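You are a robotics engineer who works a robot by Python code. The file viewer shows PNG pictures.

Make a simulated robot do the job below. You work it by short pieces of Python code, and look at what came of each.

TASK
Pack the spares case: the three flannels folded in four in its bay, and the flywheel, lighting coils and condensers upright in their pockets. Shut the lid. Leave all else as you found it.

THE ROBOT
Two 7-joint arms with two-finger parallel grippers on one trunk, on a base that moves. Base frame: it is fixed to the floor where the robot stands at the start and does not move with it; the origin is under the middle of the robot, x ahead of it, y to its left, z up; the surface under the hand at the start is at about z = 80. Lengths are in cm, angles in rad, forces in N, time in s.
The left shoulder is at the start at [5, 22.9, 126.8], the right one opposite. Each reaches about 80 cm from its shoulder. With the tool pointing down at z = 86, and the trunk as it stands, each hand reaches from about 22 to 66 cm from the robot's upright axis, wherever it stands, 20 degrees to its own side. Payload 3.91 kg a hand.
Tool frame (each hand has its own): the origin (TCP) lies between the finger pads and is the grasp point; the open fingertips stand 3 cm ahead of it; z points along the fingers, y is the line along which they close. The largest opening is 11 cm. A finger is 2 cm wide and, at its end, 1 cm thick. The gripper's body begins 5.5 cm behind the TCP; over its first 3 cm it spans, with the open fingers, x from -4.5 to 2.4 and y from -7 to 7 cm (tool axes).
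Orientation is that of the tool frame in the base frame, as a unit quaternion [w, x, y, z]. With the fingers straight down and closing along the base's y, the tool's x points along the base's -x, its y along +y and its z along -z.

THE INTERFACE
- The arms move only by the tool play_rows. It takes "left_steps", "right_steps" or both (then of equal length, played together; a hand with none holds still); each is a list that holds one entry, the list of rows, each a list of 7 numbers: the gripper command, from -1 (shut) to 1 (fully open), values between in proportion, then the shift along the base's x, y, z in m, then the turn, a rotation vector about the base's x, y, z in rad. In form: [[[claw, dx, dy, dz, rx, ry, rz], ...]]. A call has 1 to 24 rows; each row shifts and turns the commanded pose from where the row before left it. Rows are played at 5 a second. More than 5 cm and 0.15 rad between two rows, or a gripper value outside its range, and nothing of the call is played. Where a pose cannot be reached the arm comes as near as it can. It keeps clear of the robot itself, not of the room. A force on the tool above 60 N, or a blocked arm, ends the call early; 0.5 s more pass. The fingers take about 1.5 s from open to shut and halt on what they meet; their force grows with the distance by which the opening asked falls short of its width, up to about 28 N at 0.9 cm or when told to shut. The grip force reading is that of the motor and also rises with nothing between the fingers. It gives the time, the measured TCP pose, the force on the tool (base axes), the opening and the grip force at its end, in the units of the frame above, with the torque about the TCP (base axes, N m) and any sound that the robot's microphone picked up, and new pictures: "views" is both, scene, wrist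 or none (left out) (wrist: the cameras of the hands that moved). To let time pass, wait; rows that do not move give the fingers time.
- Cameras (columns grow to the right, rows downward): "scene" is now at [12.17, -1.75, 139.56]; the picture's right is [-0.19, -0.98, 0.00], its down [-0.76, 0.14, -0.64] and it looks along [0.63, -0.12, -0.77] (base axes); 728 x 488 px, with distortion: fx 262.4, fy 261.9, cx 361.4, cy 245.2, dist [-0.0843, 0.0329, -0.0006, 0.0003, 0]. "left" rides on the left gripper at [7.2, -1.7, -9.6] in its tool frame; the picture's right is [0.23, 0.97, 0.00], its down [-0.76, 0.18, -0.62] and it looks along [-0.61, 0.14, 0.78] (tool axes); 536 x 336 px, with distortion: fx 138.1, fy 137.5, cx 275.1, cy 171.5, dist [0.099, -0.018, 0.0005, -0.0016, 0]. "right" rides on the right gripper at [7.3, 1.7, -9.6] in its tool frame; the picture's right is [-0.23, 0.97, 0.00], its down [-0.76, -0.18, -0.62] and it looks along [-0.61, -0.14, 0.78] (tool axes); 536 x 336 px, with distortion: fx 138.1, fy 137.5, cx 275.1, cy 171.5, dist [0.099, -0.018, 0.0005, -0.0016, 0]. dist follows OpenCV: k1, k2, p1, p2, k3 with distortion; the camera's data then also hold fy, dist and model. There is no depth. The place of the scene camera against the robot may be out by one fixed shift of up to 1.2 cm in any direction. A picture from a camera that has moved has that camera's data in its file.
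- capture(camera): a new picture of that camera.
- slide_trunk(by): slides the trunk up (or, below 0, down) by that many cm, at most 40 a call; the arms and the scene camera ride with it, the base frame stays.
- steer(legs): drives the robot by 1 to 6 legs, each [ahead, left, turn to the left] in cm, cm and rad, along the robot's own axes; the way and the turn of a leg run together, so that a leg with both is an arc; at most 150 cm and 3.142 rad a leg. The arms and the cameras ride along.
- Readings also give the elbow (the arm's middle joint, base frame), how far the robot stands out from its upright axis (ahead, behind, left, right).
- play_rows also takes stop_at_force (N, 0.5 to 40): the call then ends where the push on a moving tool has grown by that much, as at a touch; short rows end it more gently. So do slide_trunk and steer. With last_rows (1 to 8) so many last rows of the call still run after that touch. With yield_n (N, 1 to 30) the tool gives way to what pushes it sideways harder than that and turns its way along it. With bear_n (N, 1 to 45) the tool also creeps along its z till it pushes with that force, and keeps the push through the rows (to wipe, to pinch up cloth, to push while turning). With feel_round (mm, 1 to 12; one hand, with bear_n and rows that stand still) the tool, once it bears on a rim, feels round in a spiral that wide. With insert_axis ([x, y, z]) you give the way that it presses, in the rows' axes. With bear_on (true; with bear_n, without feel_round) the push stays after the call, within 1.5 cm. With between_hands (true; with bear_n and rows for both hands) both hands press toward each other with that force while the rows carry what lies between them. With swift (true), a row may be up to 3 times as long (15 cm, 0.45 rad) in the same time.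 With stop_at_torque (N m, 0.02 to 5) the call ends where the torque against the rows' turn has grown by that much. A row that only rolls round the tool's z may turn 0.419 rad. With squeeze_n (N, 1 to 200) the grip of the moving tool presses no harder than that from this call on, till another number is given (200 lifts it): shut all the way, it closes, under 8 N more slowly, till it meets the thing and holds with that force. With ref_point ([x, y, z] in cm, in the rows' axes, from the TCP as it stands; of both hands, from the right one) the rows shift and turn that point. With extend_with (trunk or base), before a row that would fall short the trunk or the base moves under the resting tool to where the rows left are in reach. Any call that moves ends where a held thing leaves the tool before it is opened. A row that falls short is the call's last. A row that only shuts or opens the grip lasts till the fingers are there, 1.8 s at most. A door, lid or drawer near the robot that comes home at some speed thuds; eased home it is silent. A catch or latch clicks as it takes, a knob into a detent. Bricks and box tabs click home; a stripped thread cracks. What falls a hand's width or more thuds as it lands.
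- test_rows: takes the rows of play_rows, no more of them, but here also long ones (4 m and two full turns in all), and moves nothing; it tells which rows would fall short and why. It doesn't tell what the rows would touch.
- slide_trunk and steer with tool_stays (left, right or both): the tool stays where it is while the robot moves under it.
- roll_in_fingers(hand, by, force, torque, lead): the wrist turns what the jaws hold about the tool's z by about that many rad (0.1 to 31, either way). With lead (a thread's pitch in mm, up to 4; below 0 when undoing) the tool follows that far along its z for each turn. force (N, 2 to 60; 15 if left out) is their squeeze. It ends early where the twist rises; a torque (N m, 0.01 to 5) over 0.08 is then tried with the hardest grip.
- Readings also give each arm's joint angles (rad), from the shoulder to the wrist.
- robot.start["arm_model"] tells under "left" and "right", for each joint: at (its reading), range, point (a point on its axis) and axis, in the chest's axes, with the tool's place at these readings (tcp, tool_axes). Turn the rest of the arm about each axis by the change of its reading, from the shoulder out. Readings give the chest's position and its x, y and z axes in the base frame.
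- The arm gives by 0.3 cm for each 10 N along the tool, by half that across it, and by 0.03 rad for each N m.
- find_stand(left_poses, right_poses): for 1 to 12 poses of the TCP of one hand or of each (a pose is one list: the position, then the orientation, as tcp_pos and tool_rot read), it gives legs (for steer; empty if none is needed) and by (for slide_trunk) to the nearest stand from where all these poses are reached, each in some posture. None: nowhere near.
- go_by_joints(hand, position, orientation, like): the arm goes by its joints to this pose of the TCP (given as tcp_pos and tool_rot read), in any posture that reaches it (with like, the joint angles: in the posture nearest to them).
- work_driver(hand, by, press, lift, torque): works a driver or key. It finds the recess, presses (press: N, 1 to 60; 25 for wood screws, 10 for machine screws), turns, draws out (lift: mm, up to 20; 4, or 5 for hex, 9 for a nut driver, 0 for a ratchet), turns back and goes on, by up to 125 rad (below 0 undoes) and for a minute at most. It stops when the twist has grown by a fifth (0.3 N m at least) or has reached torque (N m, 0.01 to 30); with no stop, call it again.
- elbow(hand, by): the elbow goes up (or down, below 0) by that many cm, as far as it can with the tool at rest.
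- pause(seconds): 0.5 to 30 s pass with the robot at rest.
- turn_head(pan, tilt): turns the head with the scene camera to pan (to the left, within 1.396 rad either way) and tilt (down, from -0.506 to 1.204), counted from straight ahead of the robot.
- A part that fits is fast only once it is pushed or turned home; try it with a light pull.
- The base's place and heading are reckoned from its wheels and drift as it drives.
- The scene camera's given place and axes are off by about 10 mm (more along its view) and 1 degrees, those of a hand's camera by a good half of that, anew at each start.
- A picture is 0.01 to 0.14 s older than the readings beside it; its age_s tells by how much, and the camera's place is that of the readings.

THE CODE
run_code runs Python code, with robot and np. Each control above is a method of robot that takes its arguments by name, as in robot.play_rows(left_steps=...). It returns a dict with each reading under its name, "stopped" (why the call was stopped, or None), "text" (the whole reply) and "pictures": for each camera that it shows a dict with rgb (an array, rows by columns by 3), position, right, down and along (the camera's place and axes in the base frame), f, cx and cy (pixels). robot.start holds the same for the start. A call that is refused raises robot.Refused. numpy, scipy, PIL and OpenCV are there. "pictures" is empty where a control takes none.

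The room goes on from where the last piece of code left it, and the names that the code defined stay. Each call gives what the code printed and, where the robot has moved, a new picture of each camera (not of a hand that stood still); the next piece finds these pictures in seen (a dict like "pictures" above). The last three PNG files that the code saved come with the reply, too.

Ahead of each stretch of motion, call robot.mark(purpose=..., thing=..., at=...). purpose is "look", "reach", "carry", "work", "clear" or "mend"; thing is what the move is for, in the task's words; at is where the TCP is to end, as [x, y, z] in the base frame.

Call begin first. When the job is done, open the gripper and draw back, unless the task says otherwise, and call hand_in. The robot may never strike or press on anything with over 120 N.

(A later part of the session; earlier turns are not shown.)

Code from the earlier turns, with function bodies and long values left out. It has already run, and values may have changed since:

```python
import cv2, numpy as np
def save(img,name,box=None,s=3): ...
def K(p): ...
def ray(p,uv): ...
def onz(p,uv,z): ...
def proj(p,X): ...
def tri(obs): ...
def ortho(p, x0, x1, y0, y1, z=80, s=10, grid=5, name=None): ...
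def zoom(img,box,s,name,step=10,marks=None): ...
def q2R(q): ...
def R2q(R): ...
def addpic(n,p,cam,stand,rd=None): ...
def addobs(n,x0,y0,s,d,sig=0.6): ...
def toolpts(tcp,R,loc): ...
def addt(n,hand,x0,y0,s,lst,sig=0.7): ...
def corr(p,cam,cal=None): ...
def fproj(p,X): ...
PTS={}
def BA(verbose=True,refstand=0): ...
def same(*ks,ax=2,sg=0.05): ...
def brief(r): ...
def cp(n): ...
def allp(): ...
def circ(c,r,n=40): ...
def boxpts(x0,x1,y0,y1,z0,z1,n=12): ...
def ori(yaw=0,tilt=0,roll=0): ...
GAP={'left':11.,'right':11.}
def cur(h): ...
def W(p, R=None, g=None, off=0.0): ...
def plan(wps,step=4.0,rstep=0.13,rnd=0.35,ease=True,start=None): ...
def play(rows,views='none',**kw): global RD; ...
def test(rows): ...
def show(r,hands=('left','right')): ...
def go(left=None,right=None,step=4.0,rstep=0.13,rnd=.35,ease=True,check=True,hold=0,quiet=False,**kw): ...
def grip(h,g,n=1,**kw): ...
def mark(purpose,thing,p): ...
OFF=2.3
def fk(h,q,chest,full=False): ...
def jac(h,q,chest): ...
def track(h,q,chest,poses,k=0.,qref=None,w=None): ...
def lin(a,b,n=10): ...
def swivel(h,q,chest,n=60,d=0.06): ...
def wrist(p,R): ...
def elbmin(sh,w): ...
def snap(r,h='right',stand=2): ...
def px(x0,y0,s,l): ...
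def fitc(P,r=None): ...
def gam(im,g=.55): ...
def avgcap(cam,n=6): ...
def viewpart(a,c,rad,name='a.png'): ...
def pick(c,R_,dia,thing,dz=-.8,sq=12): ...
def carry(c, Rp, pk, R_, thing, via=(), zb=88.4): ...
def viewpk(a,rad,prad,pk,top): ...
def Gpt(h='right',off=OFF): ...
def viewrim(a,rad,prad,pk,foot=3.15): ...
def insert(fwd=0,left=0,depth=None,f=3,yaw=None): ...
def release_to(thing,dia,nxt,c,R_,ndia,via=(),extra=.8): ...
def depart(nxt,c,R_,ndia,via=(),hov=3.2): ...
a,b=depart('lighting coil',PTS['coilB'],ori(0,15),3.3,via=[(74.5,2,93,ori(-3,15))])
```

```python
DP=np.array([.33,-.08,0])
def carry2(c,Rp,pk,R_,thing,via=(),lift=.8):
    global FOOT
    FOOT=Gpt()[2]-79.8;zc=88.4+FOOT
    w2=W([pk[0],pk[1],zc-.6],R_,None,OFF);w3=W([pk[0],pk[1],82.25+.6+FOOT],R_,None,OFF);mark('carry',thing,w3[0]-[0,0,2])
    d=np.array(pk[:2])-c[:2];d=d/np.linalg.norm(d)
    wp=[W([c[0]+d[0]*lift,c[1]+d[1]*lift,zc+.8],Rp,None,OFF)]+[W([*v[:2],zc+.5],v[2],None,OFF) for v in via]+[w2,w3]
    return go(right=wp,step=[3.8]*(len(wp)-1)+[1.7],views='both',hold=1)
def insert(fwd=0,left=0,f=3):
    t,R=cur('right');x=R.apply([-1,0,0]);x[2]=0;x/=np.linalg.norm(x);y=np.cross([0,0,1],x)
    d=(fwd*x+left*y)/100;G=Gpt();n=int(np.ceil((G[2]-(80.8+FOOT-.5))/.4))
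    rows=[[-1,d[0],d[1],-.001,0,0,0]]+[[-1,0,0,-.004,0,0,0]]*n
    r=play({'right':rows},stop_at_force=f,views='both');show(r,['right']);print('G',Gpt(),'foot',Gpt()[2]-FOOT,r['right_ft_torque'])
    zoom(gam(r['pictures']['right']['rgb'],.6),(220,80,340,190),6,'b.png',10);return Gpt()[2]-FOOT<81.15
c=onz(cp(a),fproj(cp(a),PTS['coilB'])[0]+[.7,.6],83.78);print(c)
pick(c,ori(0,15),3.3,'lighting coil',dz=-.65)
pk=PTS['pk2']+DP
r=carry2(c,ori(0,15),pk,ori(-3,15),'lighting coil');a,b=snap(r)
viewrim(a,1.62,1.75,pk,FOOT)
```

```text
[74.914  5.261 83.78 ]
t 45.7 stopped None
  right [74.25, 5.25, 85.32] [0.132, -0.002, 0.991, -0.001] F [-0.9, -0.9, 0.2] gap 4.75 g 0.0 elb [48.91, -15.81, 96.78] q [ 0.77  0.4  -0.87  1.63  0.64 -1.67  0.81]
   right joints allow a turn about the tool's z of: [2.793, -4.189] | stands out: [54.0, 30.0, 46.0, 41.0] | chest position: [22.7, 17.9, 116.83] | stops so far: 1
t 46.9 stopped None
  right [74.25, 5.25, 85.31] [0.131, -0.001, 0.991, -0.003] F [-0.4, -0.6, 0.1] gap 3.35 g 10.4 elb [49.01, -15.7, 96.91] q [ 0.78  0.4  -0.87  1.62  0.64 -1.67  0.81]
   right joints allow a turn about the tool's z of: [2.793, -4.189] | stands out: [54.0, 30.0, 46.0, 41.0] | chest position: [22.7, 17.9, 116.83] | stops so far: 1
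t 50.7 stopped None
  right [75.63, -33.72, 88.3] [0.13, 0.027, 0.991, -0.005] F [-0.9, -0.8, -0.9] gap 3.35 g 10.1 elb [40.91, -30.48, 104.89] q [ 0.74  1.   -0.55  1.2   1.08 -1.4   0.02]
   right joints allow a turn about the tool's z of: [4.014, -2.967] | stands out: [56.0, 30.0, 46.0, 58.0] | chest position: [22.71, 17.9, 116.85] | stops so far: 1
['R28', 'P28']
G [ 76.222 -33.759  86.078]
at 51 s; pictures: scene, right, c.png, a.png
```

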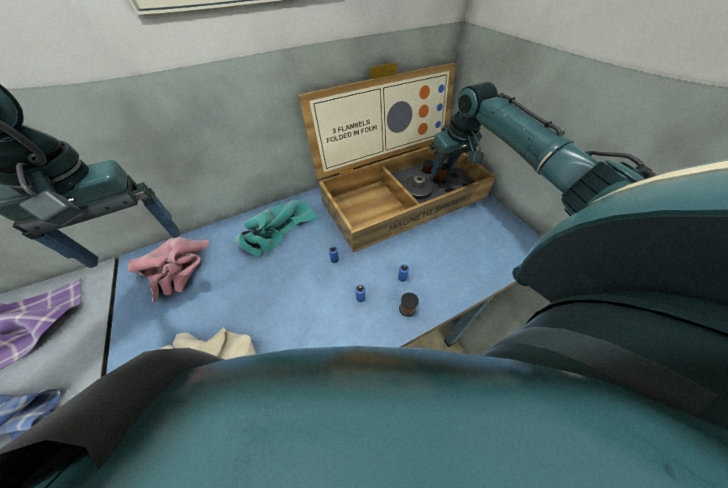

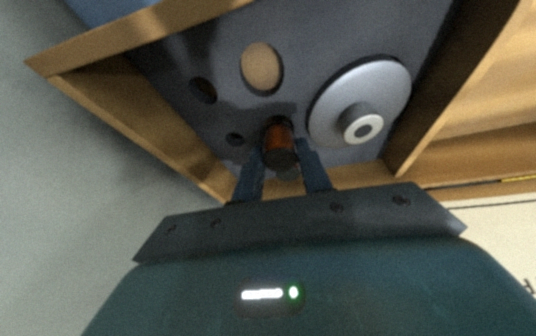

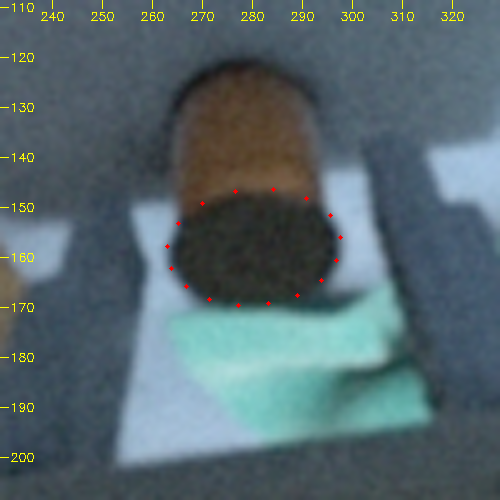

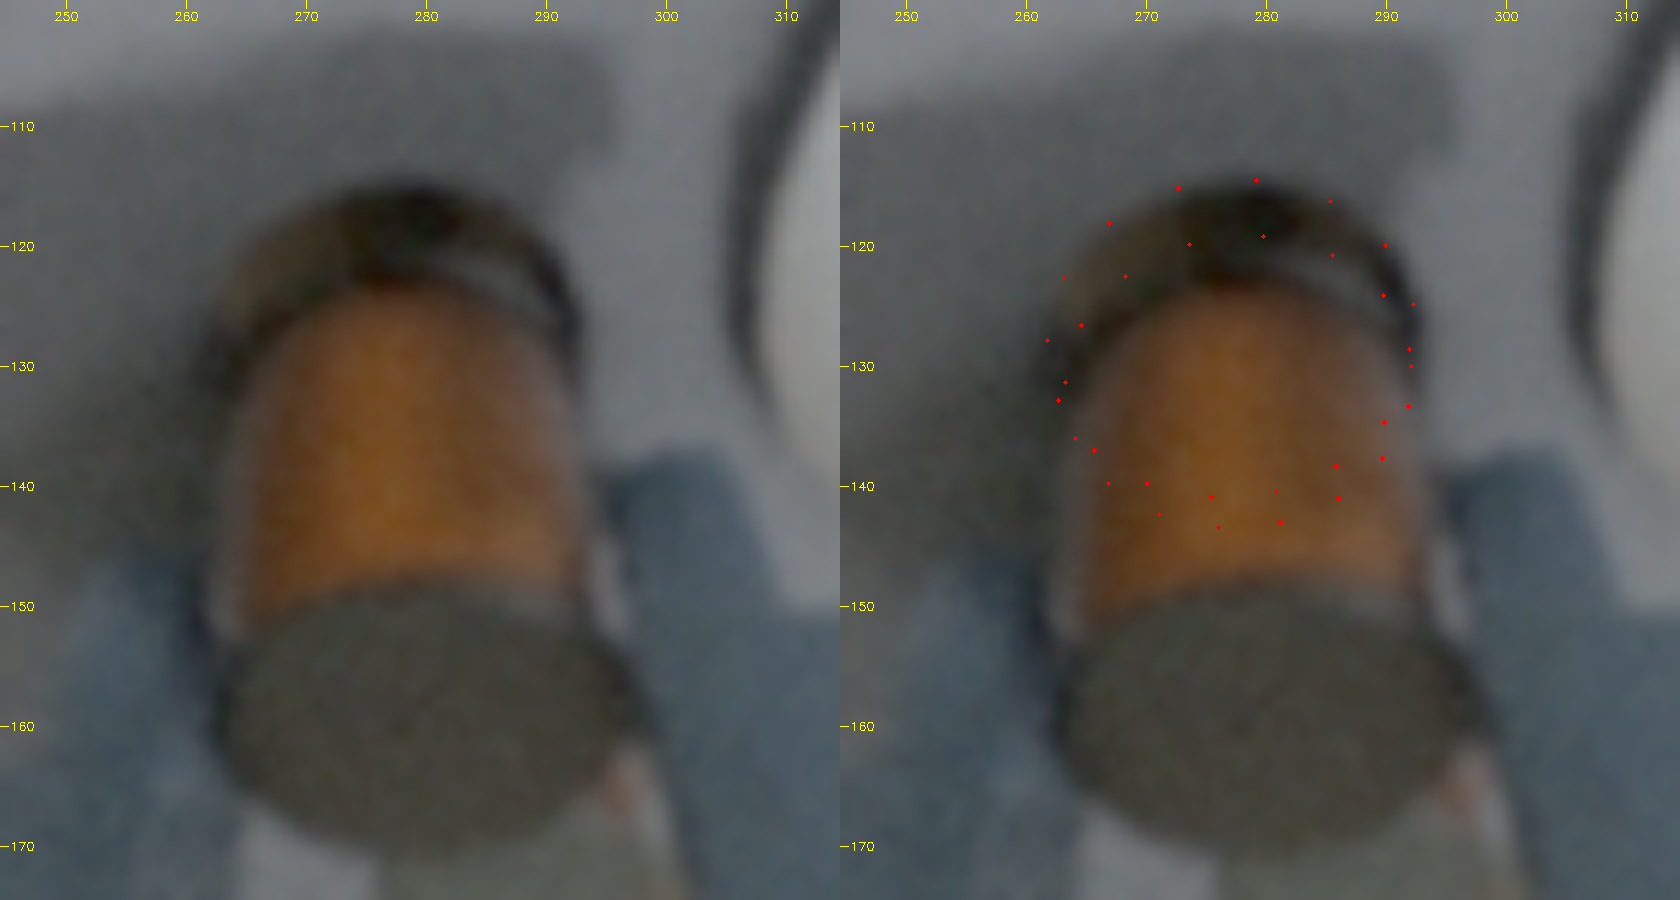

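```python
ok=insert(-.08,0)
assert ok
t,R=cur('right');mark('clear','lighting coil',t+[0,0,6]);grip('right',4.0)
a,b=depart('lighting coil',PTS['coilA'],ori(-30,-6),3.3,via=[(62,-18,93,ori(-15,5)),(51,-7,91,ori(-28,-5))],hov=2.6)
box=viewpart(a,PTS['coilA'],1.62)
```

```text
t 53.0 stopped stopped in row 8 (right hand): the force on the tool changed by as much as was asked; the commanded pose now lies on the row's line, as far along as the tool got
  right [75.56, -33.73, 86.01] [0.13, 0.028, 0.991, -0.005] F [-0.7, -0.8, 0.5] gap 3.35 g 10.6 elb [40.79, -30.19, 104.11] q [ 0.71  0.98 -0.55  1.18  1.07 -1.35  0.  ]
   right joints allow a turn about the tool's z of: [4.014, -2.967] | stands out: [56.0, 30.0, 46.0, 58.0] | chest position: [22.69, 17.9, 116.85] | stops so far: 1 | stopped in row 8 (right hand): the force on the tool changed by as much as was asked; the commanded pose now lies on the row's line, as far along as the tool got
G [ 76.152 -33.77   83.788] foot 80.4988302302243 [0.11, -0.14, 0.02]
t 53.5 stopped None
  right [75.56, -33.74, 85.99] [0.131, 0.023, 0.991, -0.004] F [-0.6, -1.0, -0.1] gap 4.05 g 0.1 elb [40.79, -30.19, 104.11] q [ 0.71  0.98 -0.55  1.17  1.07 -1.35 -0.  ]
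   right joints allow a turn about the tool's z of: [4.014, -2.967] | stands out: [56.0, 30.0, 46.0, 58.0] | chest position: [22.7, 17.9, 116.85] | stops so far: 1
t 56.5 stopped None
  right [48.84, -4.69, 88.65] [-0.051, 0.261, 0.964, 0.014] F [0.4, -0.7, 0.0] gap 5.47 g 0.0 elb [35.6, -31.21, 102.0] q [ 0.4   1.04 -0.7   2.44  1.19 -1.78  1.65]
   right joints allow a turn about the tool's z of: [1.396, -4.712] | stands out: [54.0, 30.0, 46.0, 56.0] | chest position: [22.7, 17.89, 116.75] | stops so far: 1
['R30', 'P30']
box (np.int64(219), np.int64(85), np.int64(339), np.int64(205))
at 57 s; pictures: scene, right, b.png, a.png
```

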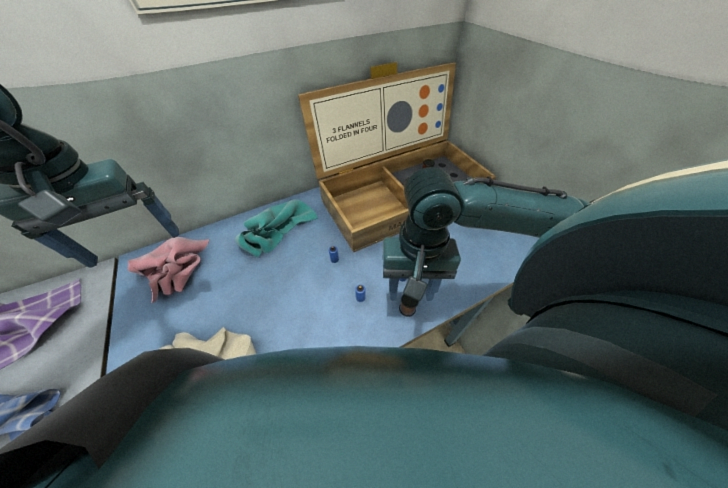

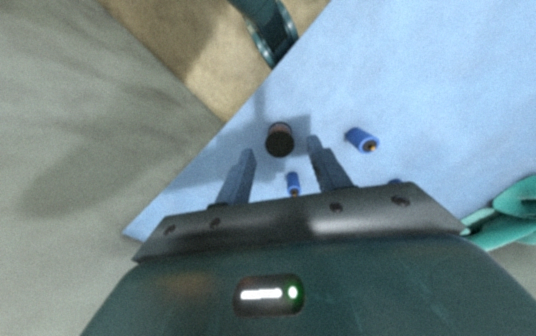

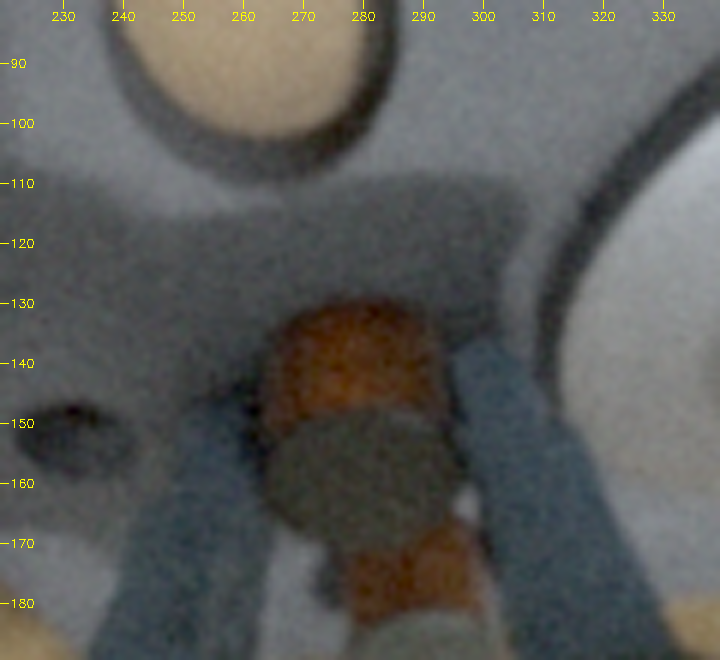

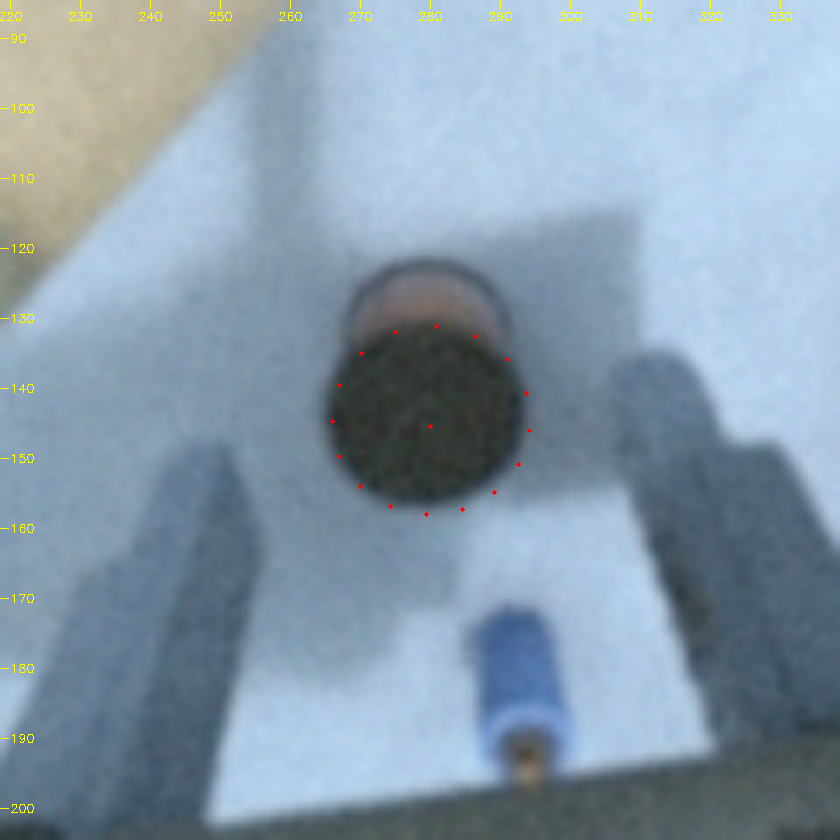

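```python
print('base leg',onz(cp(a),[(272,68),(297,35),(230,2)],8))
c=onz(cp(a),fproj(cp(a),PTS['coilA'])[0]+[-.7,-.9],83.78);print(c)
Rp=ori(-30,-6)
pick(c,Rp,3.3,'lighting coil',dz=-.7)
pk=PTS['pk1']+DP*.85;R_=ori(-10,-6)
FOOT=Gpt()[2]-79.8;zc=88.4+FOOT
w3=W([pk[0],pk[1],82.25+.6+FOOT],R_,None,OFF);mark('carry','lighting coil',w3[0]-[0,0,2])
r=go(right=[W(c+[0,-1,2],Rp,None,OFF),W([50,-12,88.5],Rp,None,OFF),W([58,-24,zc+.6],ori(-20,-6),None,OFF),W([pk[0],pk[1],zc-.2],R_,None,OFF),w3],step=[3,3.8,3.8,3.8,1.7],views='both',hold=1);a,b=snap(r)
viewrim(a,1.62,1.75,pk,FOOT)
```

```text
base leg [[37.187 -0.759  8.   ]
 [36.889 15.436  8.   ]
 [10.361  0.883  8.   ]]
[48.6   -4.623 83.78 ]
t 57.5 stopped None
  right [48.88, -4.8, 85.4] [-0.053, 0.257, 0.965, 0.013] F [0.7, -0.2, 0.3] gap 4.58 g 0.1 elb [34.69, -31.09, 101.39] q [ 0.34  1.04 -0.75  2.39  1.09 -1.7   1.6 ]
   right joints allow a turn about the tool's z of: [1.571, -4.712] | stands out: [54.0, 30.0, 46.0, 56.0] | chest position: [22.69, 17.89, 116.75] | stops so far: 1
t 58.7 stopped None
  right [48.87, -4.8, 85.4] [-0.053, 0.257, 0.965, 0.013] F [0.6, -0.2, 0.3] gap 3.35 g 10.6 elb [34.69, -31.09, 101.39] q [ 0.34  1.04 -0.75  2.39  1.09 -1.7   1.6 ]
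   right joints allow a turn about the tool's z of: [1.571, -4.712] | stands out: [54.0, 30.0, 46.0, 56.0] | chest position: [22.7, 17.89, 116.75] | stops so far: 1
t 62.4 stopped None
  right [70.81, -33.66, 88.44] [-0.049, 0.088, 0.995, 0.005] F [0.6, -0.2, -0.7] gap 3.35 g 10.5 elb [43.0, -29.72, 105.7] q [ 0.86  0.96 -0.63  1.08  1.09 -1.76  0.09]
   right joints allow a turn about the tool's z of: [3.142, -3.142] | stands out: [54.0, 30.0, 46.0, 58.0] | chest position: [22.7, 17.88, 116.75] | stops so far: 1
['R32', 'P32']
G [ 70.588 -33.617  86.151]
at 62 s; pictures: scene, right, c.png, a.png
```

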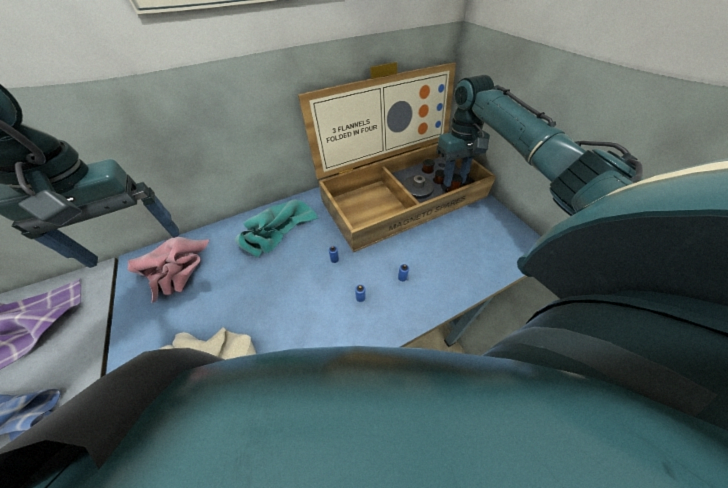

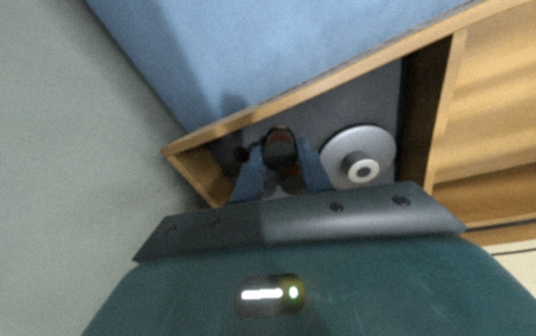

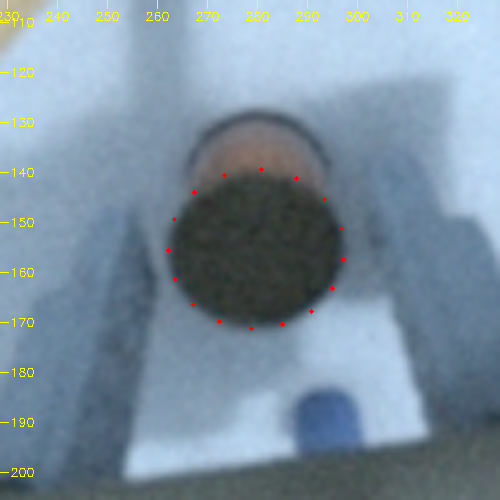

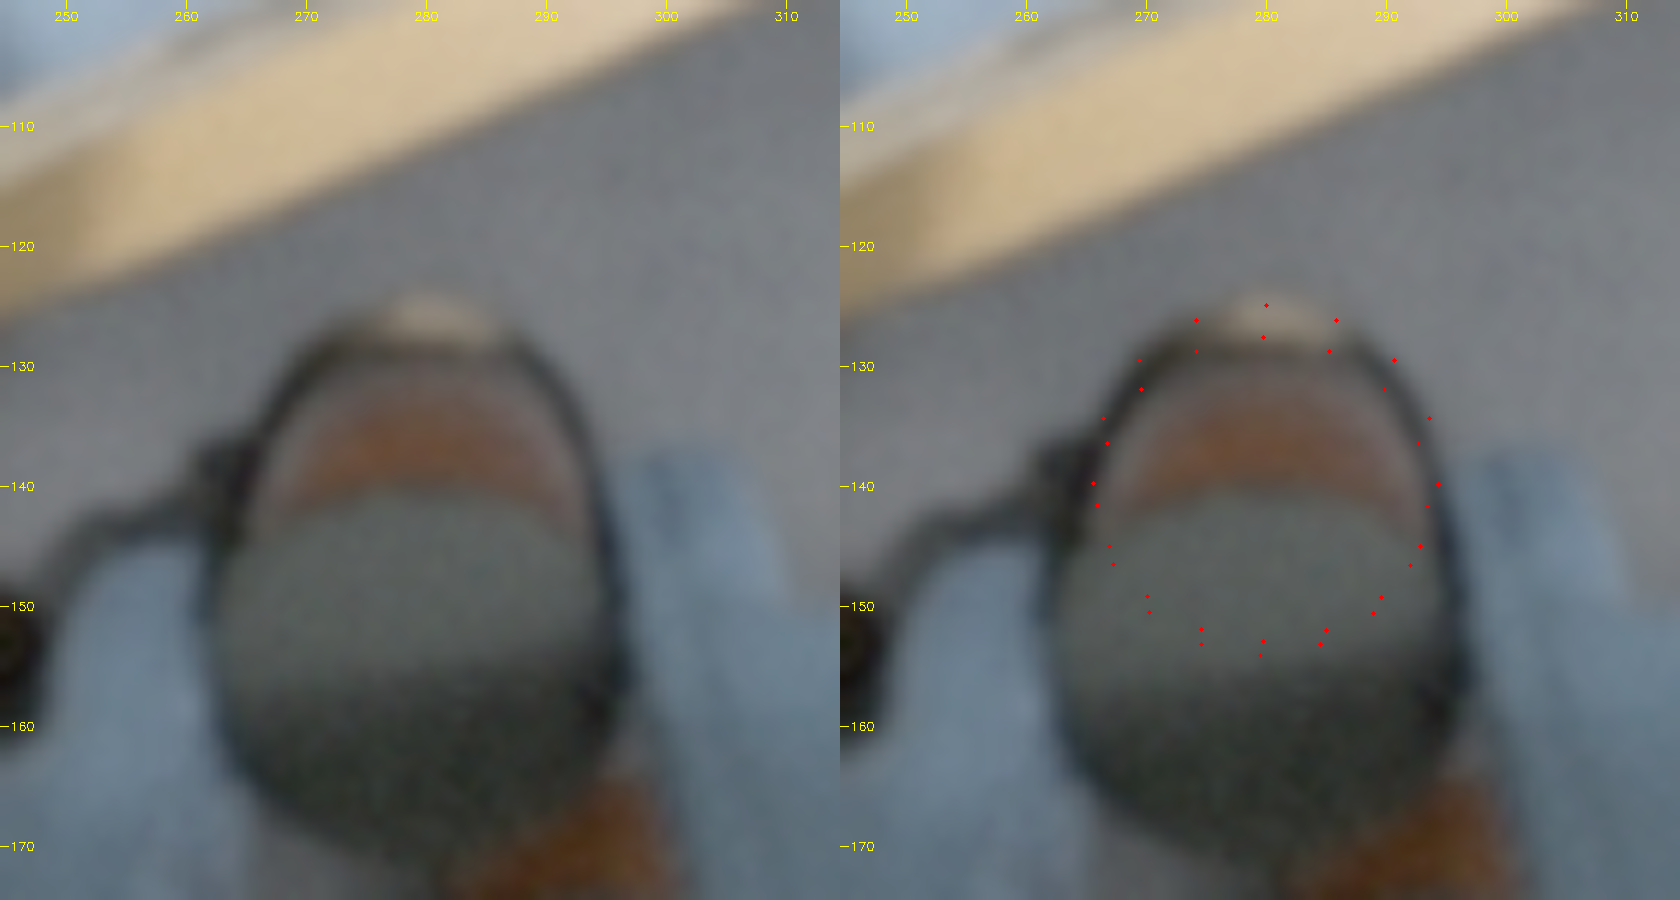

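```python
ok=insert(-.12,0)
assert ok
t,R=cur('right');mark('clear','lighting coil',t+[0,0,6]);grip('right',4.0)
a,b=depart('condenser',PTS['cb'],ori(-50,15),1.9,via=[(61,-18,92.8,ori(-30,6))])
box=viewpart(a,PTS['cb'],.95)
```

```text
t 64.6 stopped stopped in row 8 (right hand): the force on the tool changed by as much as was asked; the commanded pose now lies on the row's line, as far along as the tool got
  right [70.74, -33.68, 86.17] [-0.049, 0.089, 0.995, 0.005] F [0.8, -0.3, 0.7] gap 3.35 g 10.5 elb [42.89, -29.4, 104.9] q [ 0.82  0.94 -0.63  1.06  1.08 -1.71  0.08]
   right joints allow a turn about the tool's z of: [3.665, -3.142] | stands out: [54.0, 30.0, 46.0, 58.0] | chest position: [22.69, 17.89, 116.75] | stops so far: 1 | stopped in row 8 (right hand): the force on the tool changed by as much as was asked; the commanded pose now lies on the row's line, as far along as the tool got
G [ 70.518 -33.637  83.881] foot 80.56746010140043 [0.05, 0.09, 0.01]
t 65.3 stopped None
  right [70.69, -33.66, 86.16] [-0.049, 0.089, 0.995, 0.005] F [0.6, -0.6, 0.6] gap 4.05 g 0.0 elb [42.81, -29.41, 104.91] q [ 0.82  0.94 -0.63  1.06  1.08 -1.71  0.08]
   right joints allow a turn about the tool's z of: [3.665, -3.142] | stands out: [54.0, 30.0, 46.0, 58.0] | chest position: [22.7, 17.89, 116.75] | stops so far: 1
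t 68.5 stopped None
  right [55.02, -7.34, 89.09] [0.119, 0.418, 0.899, -0.054] F [-0.2, -0.5, 0.2] gap 4.05 g 0.1 elb [38.7, -30.2, 102.4] q [ 0.58  1.   -0.89  2.4   0.85 -1.88  1.98]
   right joints allow a turn about the tool's z of: [1.047, -5.236] | stands out: [54.0, 30.0, 46.0, 55.0] | chest position: [22.7, 17.89, 116.76] | stops so far: 1
['R34', 'P34']
box (np.int64(217), np.int64(73), np.int64(337), np.int64(193))
at 69 s; pictures: scene, right, b.png, a.png
```

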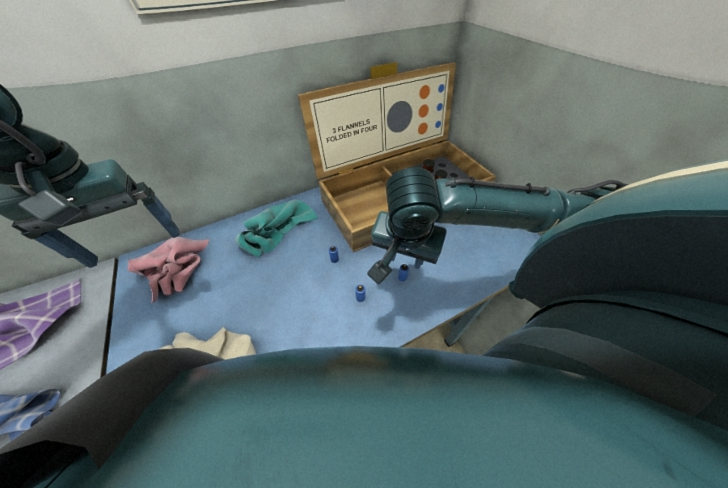

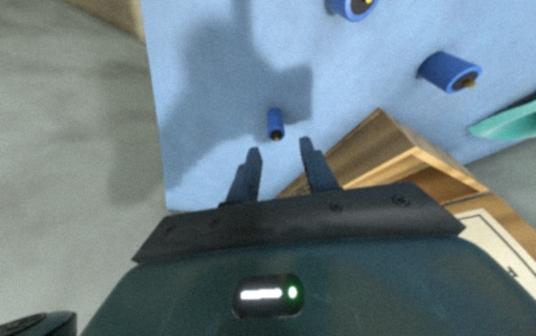

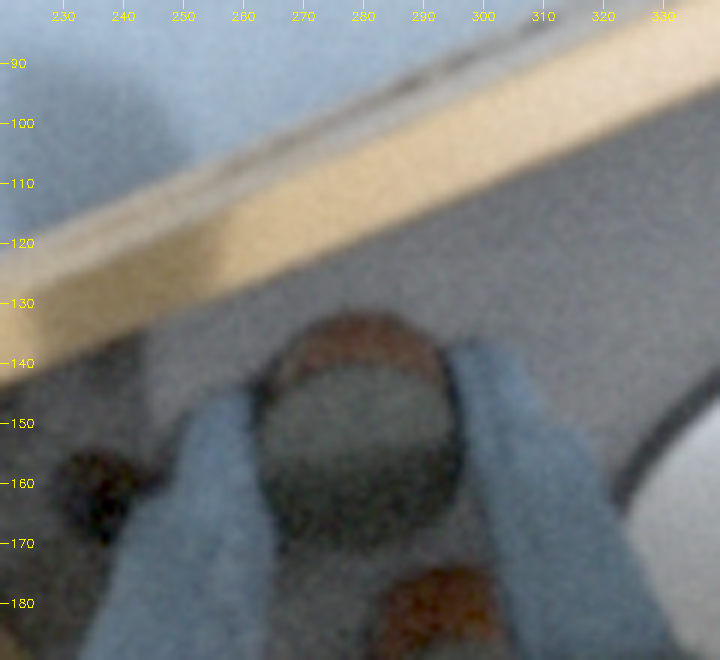

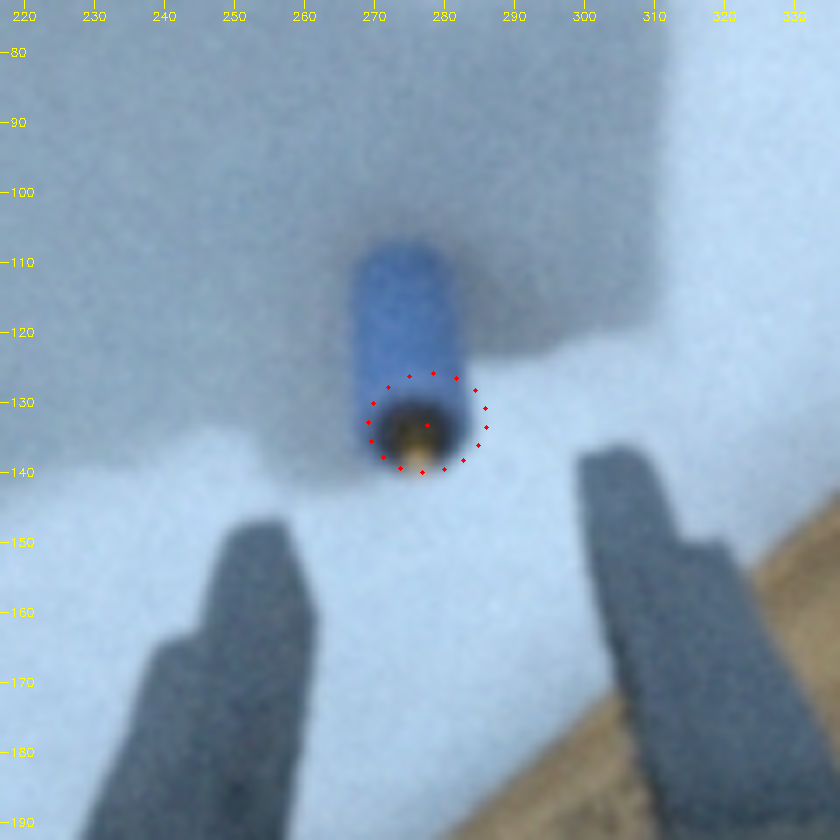

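```python
c=onz(cp(a),(275.6,133.5),83.68);print(c)
Rp=ori(-50,15)
pick(c,Rp,1.85,'condenser',dz=-.75)
def carry3(c,pk,R_,thing,pre):
    global FOOT
    FOOT=Gpt()[2]-79.8;zc=88.4+FOOT
    w3=W([pk[0],pk[1],82.25+.6+FOOT],R_,None,OFF);mark('carry',thing,w3[0]-[0,0,2])
    wp=[W([p[0],p[1],zc+p[2]],p[3],None,OFF) for p in pre]+[W([pk[0]-.3,pk[1]+.3,zc-.5],R_,None,OFF),w3]
    return go(right=wp,step=[3.8]*(len(wp)-1)+[1.7],views='both',hold=1)
pk=PTS['pc3']+DP
r=carry3(c,pk,ori(-22,15),'condenser',[(c[0]+.3,c[1]-1,-5.5,Rp),(c[0]+4,c[1]-7,.6,Rp)]);a,b=snap(r)
viewrim(a,.92,1.07,pk,FOOT)
```

```text
[55.247 -7.967 83.68 ]
t 69.7 stopped None
  right [54.9, -7.47, 85.17] [0.118, 0.418, 0.899, -0.053] F [-0.5, -0.1, 0.2] gap 3.23 g 0.0 elb [37.5, -30.2, 101.41] q [ 0.51  1.   -0.95  2.34  0.73 -1.78  1.97]
   right joints allow a turn about the tool's z of: [1.396, -5.236] | stands out: [54.0, 30.0, 46.0, 55.0] | chest position: [22.7, 17.89, 116.76] | stops so far: 1
t 71.0 stopped None
  right [54.89, -7.48, 85.16] [0.118, 0.418, 0.899, -0.053] F [-0.5, -0.2, 0.2] gap 1.89 g 10.7 elb [37.5, -30.19, 101.5] q [ 0.51  1.   -0.95  2.34  0.73 -1.78  1.97]
   right joints allow a turn about the tool's z of: [1.396, -5.236] | stands out: [54.0, 30.0, 46.0, 55.0] | chest position: [22.7, 17.89, 116.76] | stops so far: 1
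t 75.1 stopped None
  right [80.99, -39.1, 88.16] [0.13, 0.188, 0.973, -0.027] F [-1.0, -0.8, -0.3] gap 1.89 g 10.8 elb [48.31, -26.5, 107.81] q [ 1.1   0.81 -0.76  0.64  1.   -1.3   0.08]
   right joints allow a turn about the tool's z of: [2.967, -3.142] | stands out: [61.0, 30.0, 46.0, 63.0] | chest position: [22.7, 17.88, 116.7] | stops so far: 1
['R36', 'P36']
G [ 81.549 -39.333  85.941]
at 75 s; pictures: scene, right, c.png, a.png
```

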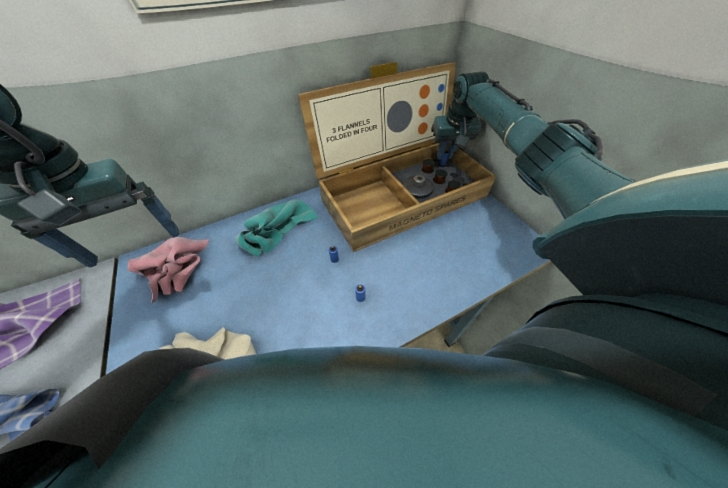

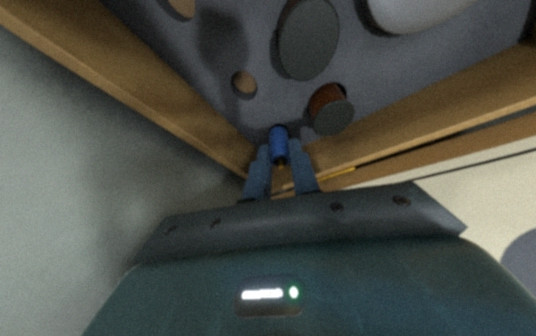

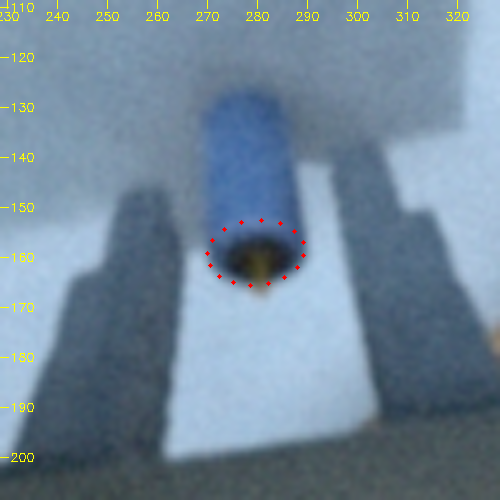

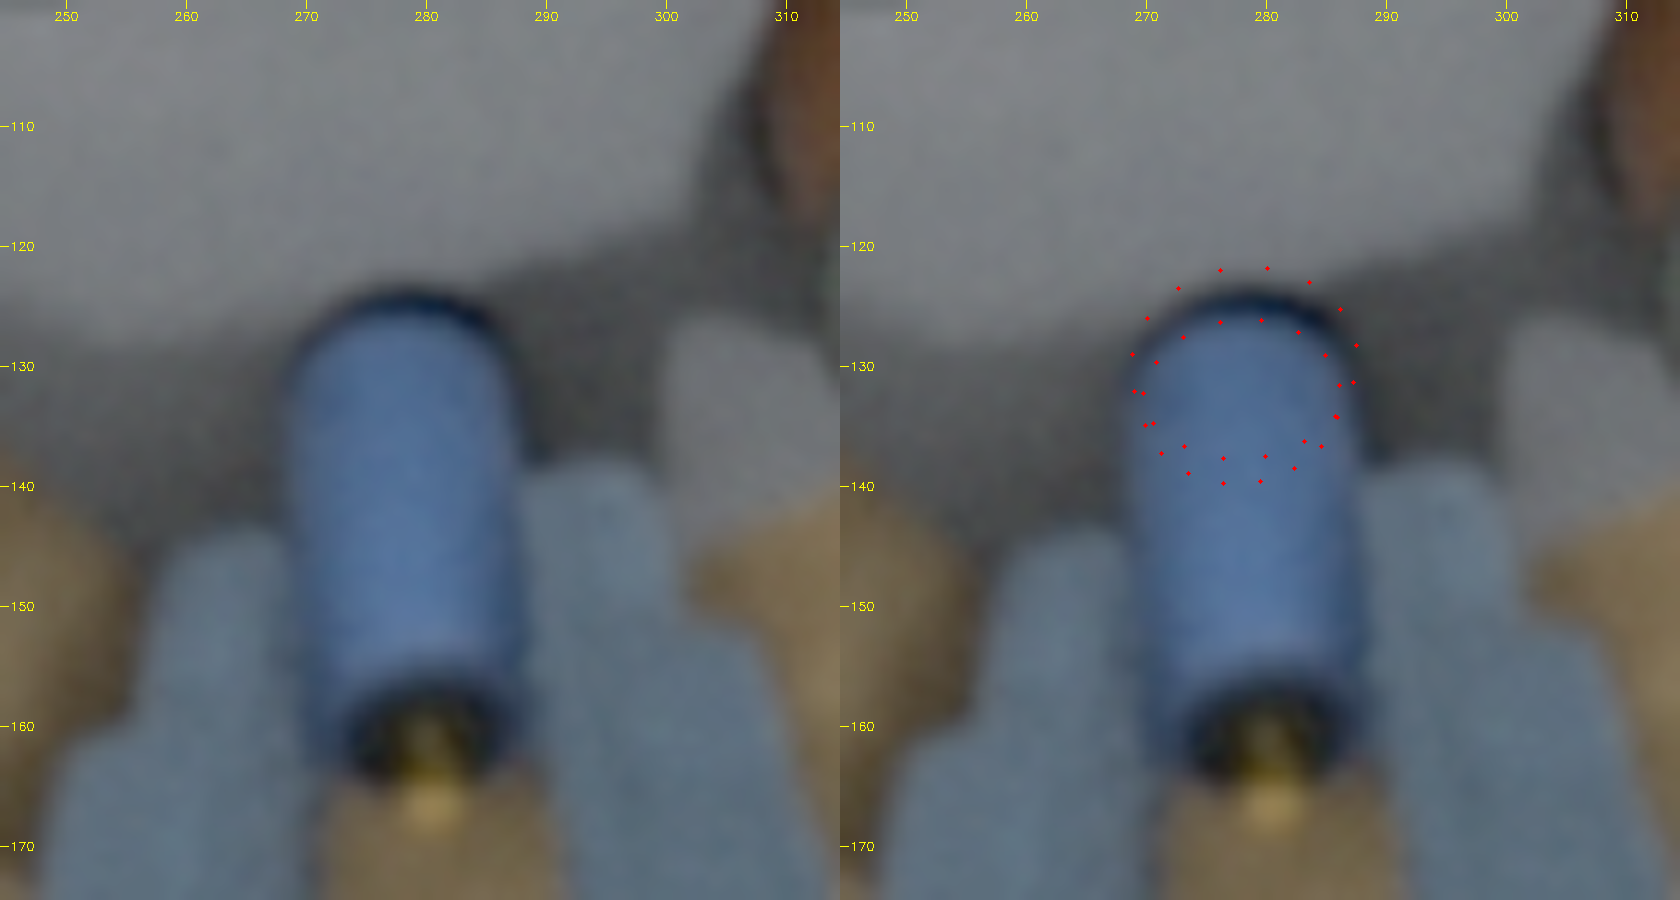

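```python
ok=insert(.14,0.02)
assert ok
t,R=cur('right');mark('clear','condenser',t+[0,0,6]);grip('right',2.6)
def depart(nxt,c,R_,ndia,via=(),hov=3.2,back=(-.4,.3)):
    t,R=cur('right')
    w=W(np.array(c)+[0,0,hov],R_,ndia+2.2,OFF);mark('reach',nxt,w[0])
    r=go(right=[W(t+[*back,6.6],R,GAP['right'])]+[W(v[:3],v[3]) for v in via]+[w],step=4.0,views='both');return snap(r)
a,b=depart('condenser',PTS['cc'],ori(0,15),1.9,via=[(67.5,-1,92.8,ori(-3,15))])
box=viewpart(a,PTS['cc'],.93)
```

```text
t 77.2 stopped stopped in row 8 (right hand): the force on the tool changed by as much as was asked; the commanded pose now lies on the row's line, as far along as the tool got
  right [81.19, -39.09, 86.08] [0.131, 0.188, 0.973, -0.027] F [-0.9, -0.8, 0.7] gap 1.89 g 10.5 elb [48.89, -25.61, 107.18] q [ 1.09  0.77 -0.76  0.56  0.99 -1.24  0.05]
   right joints allow a turn about the tool's z of: [2.967, -2.967] | stands out: [61.0, 30.0, 46.0, 63.0] | chest position: [22.69, 17.87, 116.68] | stops so far: 1 | stopped in row 8 (right hand): the force on the tool changed by as much as was asked; the commanded pose now lies on the row's line, as far along as the tool got
G [ 81.753 -39.324  83.862] foot 80.72529891162905 [0.13, -0.13, 0.03]
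t 77.9 stopped None
  right [81.15, -39.14, 86.03] [0.128, 0.189, 0.973, -0.027] F [-0.7, -1.0, 0.2] gap 2.59 g 0.0 elb [49.1, -25.5, 107.3] q [ 1.1   0.77 -0.76  0.54  0.99 -1.25  0.04]
   right joints allow a turn about the tool's z of: [2.967, -2.967] | stands out: [61.0, 30.0, 46.0, 63.0] | chest position: [22.69, 17.86, 116.69] | stops so far: 1
t 81.2 stopped None
  right [66.42, 3.27, 89.21] [0.131, 0.002, 0.991, -0.003] F [-1.0, -1.0, 0.0] gap 4.12 g 0.0 elb [47.41, -22.0, 99.69] q [ 0.82  0.63 -0.99  2.01  0.81 -1.75  1.07]
   right joints allow a turn about the tool's z of: [2.269, -4.363] | stands out: [54.0, 30.0, 46.0, 47.0] | chest position: [22.69, 17.87, 116.64] | stops so far: 1
['R38', 'P38']
box (np.int64(216), np.int64(72), np.int64(336), np.int64(192))
at 81 s; pictures: scene, right, b.png, a.png
```

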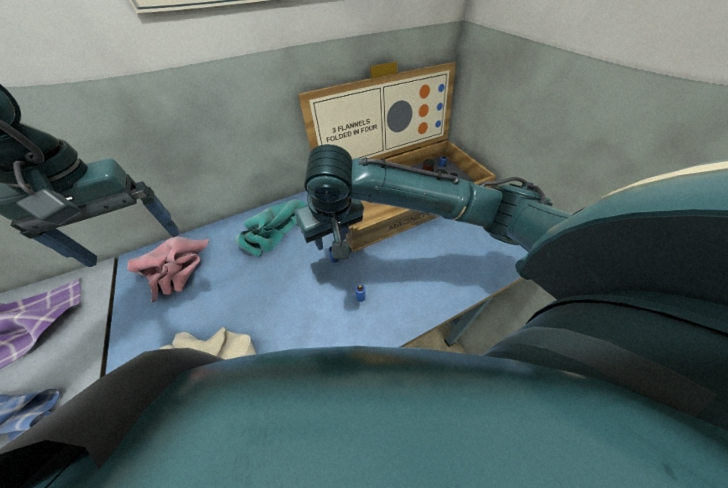

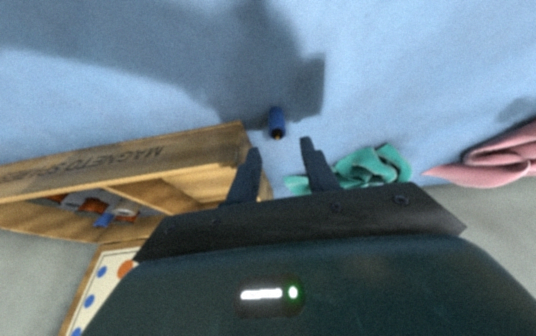

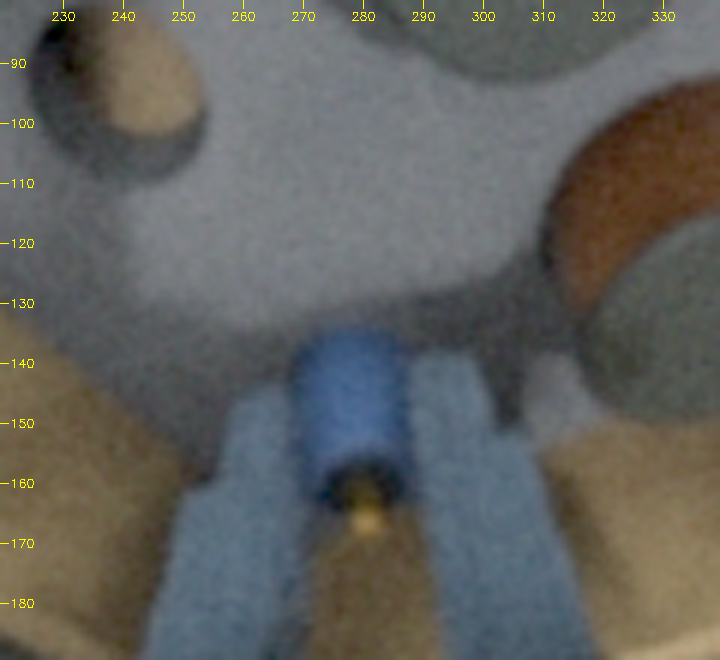

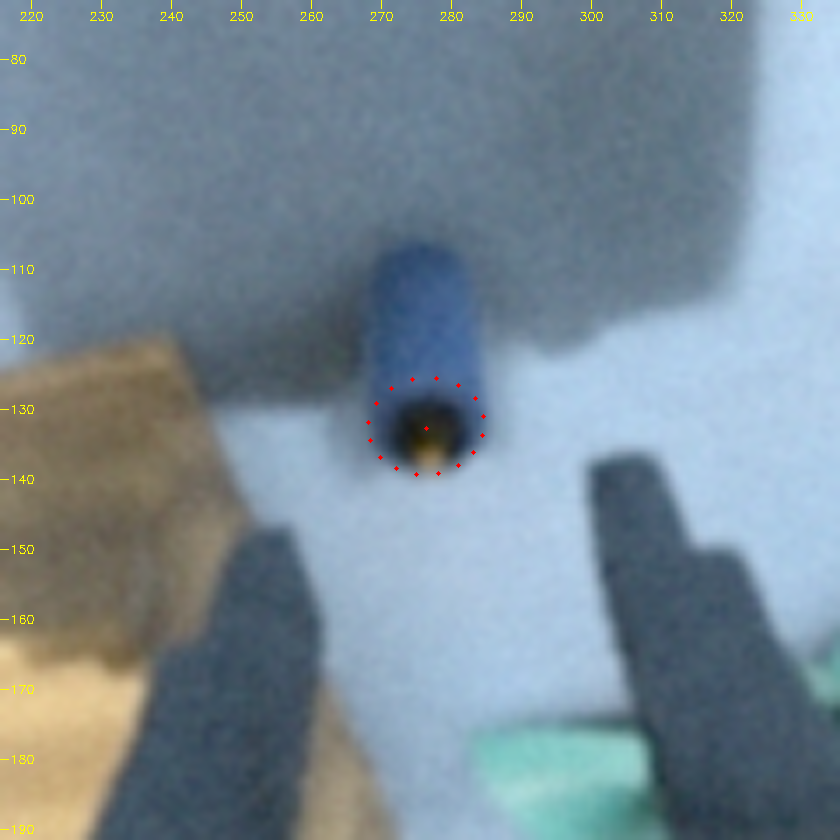

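```python
c=onz(cp(a),(276.7,132.8),83.68);print(c)
Rp=ori(0,15)
pick(c,Rp,1.85,'condenser',dz=-.75)
pk=PTS['pc2']+DP
r=carry3(c,pk,ori(-22,15),'condenser',[(c[0],c[1]-.3,1.0,Rp)]);a,b=snap(r)
viewrim(a,.92,1.07,pk,FOOT)
```

```text
[67.068  3.137 83.68 ]
t 82.5 stopped None
  right [66.53, 3.02, 85.1] [0.13, 0.0, 0.992, 0.002] F [-0.6, -0.8, -0.1] gap 3.23 g 0.0 elb [46.09, -22.2, 98.41] q [ 0.75  0.64 -1.02  1.96  0.75 -1.64  1.04]
   right joints allow a turn about the tool's z of: [2.793, -4.363] | stands out: [54.0, 30.0, 46.0, 47.0] | chest position: [22.7, 17.87, 116.63] | stops so far: 1
t 83.6 stopped None
  right [66.53, 3.02, 85.1] [0.13, 0.0, 0.992, 0.002] F [-0.6, -0.9, 0.0] gap 1.9 g 10.5 elb [46.09, -22.2, 98.41] q [ 0.75  0.64 -1.02  1.96  0.75 -1.64  1.04]
   right joints allow a turn about the tool's z of: [2.793, -4.363] | stands out: [54.0, 30.0, 46.0, 47.0] | chest position: [22.7, 17.87, 116.63] | stops so far: 1
t 87.7 stopped None
  right [75.54, -38.97, 88.14] [0.131, 0.188, 0.973, -0.026] F [-0.4, -0.8, 0.2] gap 1.9 g 10.0 elb [41.41, -31.1, 106.9] q [ 0.86  1.04 -0.72  1.05  1.11 -1.32  0.25]
   right joints allow a turn about the tool's z of: [2.793, -3.316] | stands out: [56.0, 30.0, 46.0, 63.0] | chest position: [22.7, 17.89, 116.75] | stops so far: 1
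['R40', 'P40']
G [ 76.104 -39.2    85.922]
at 88 s; pictures: scene, right, c.png, a.png
```

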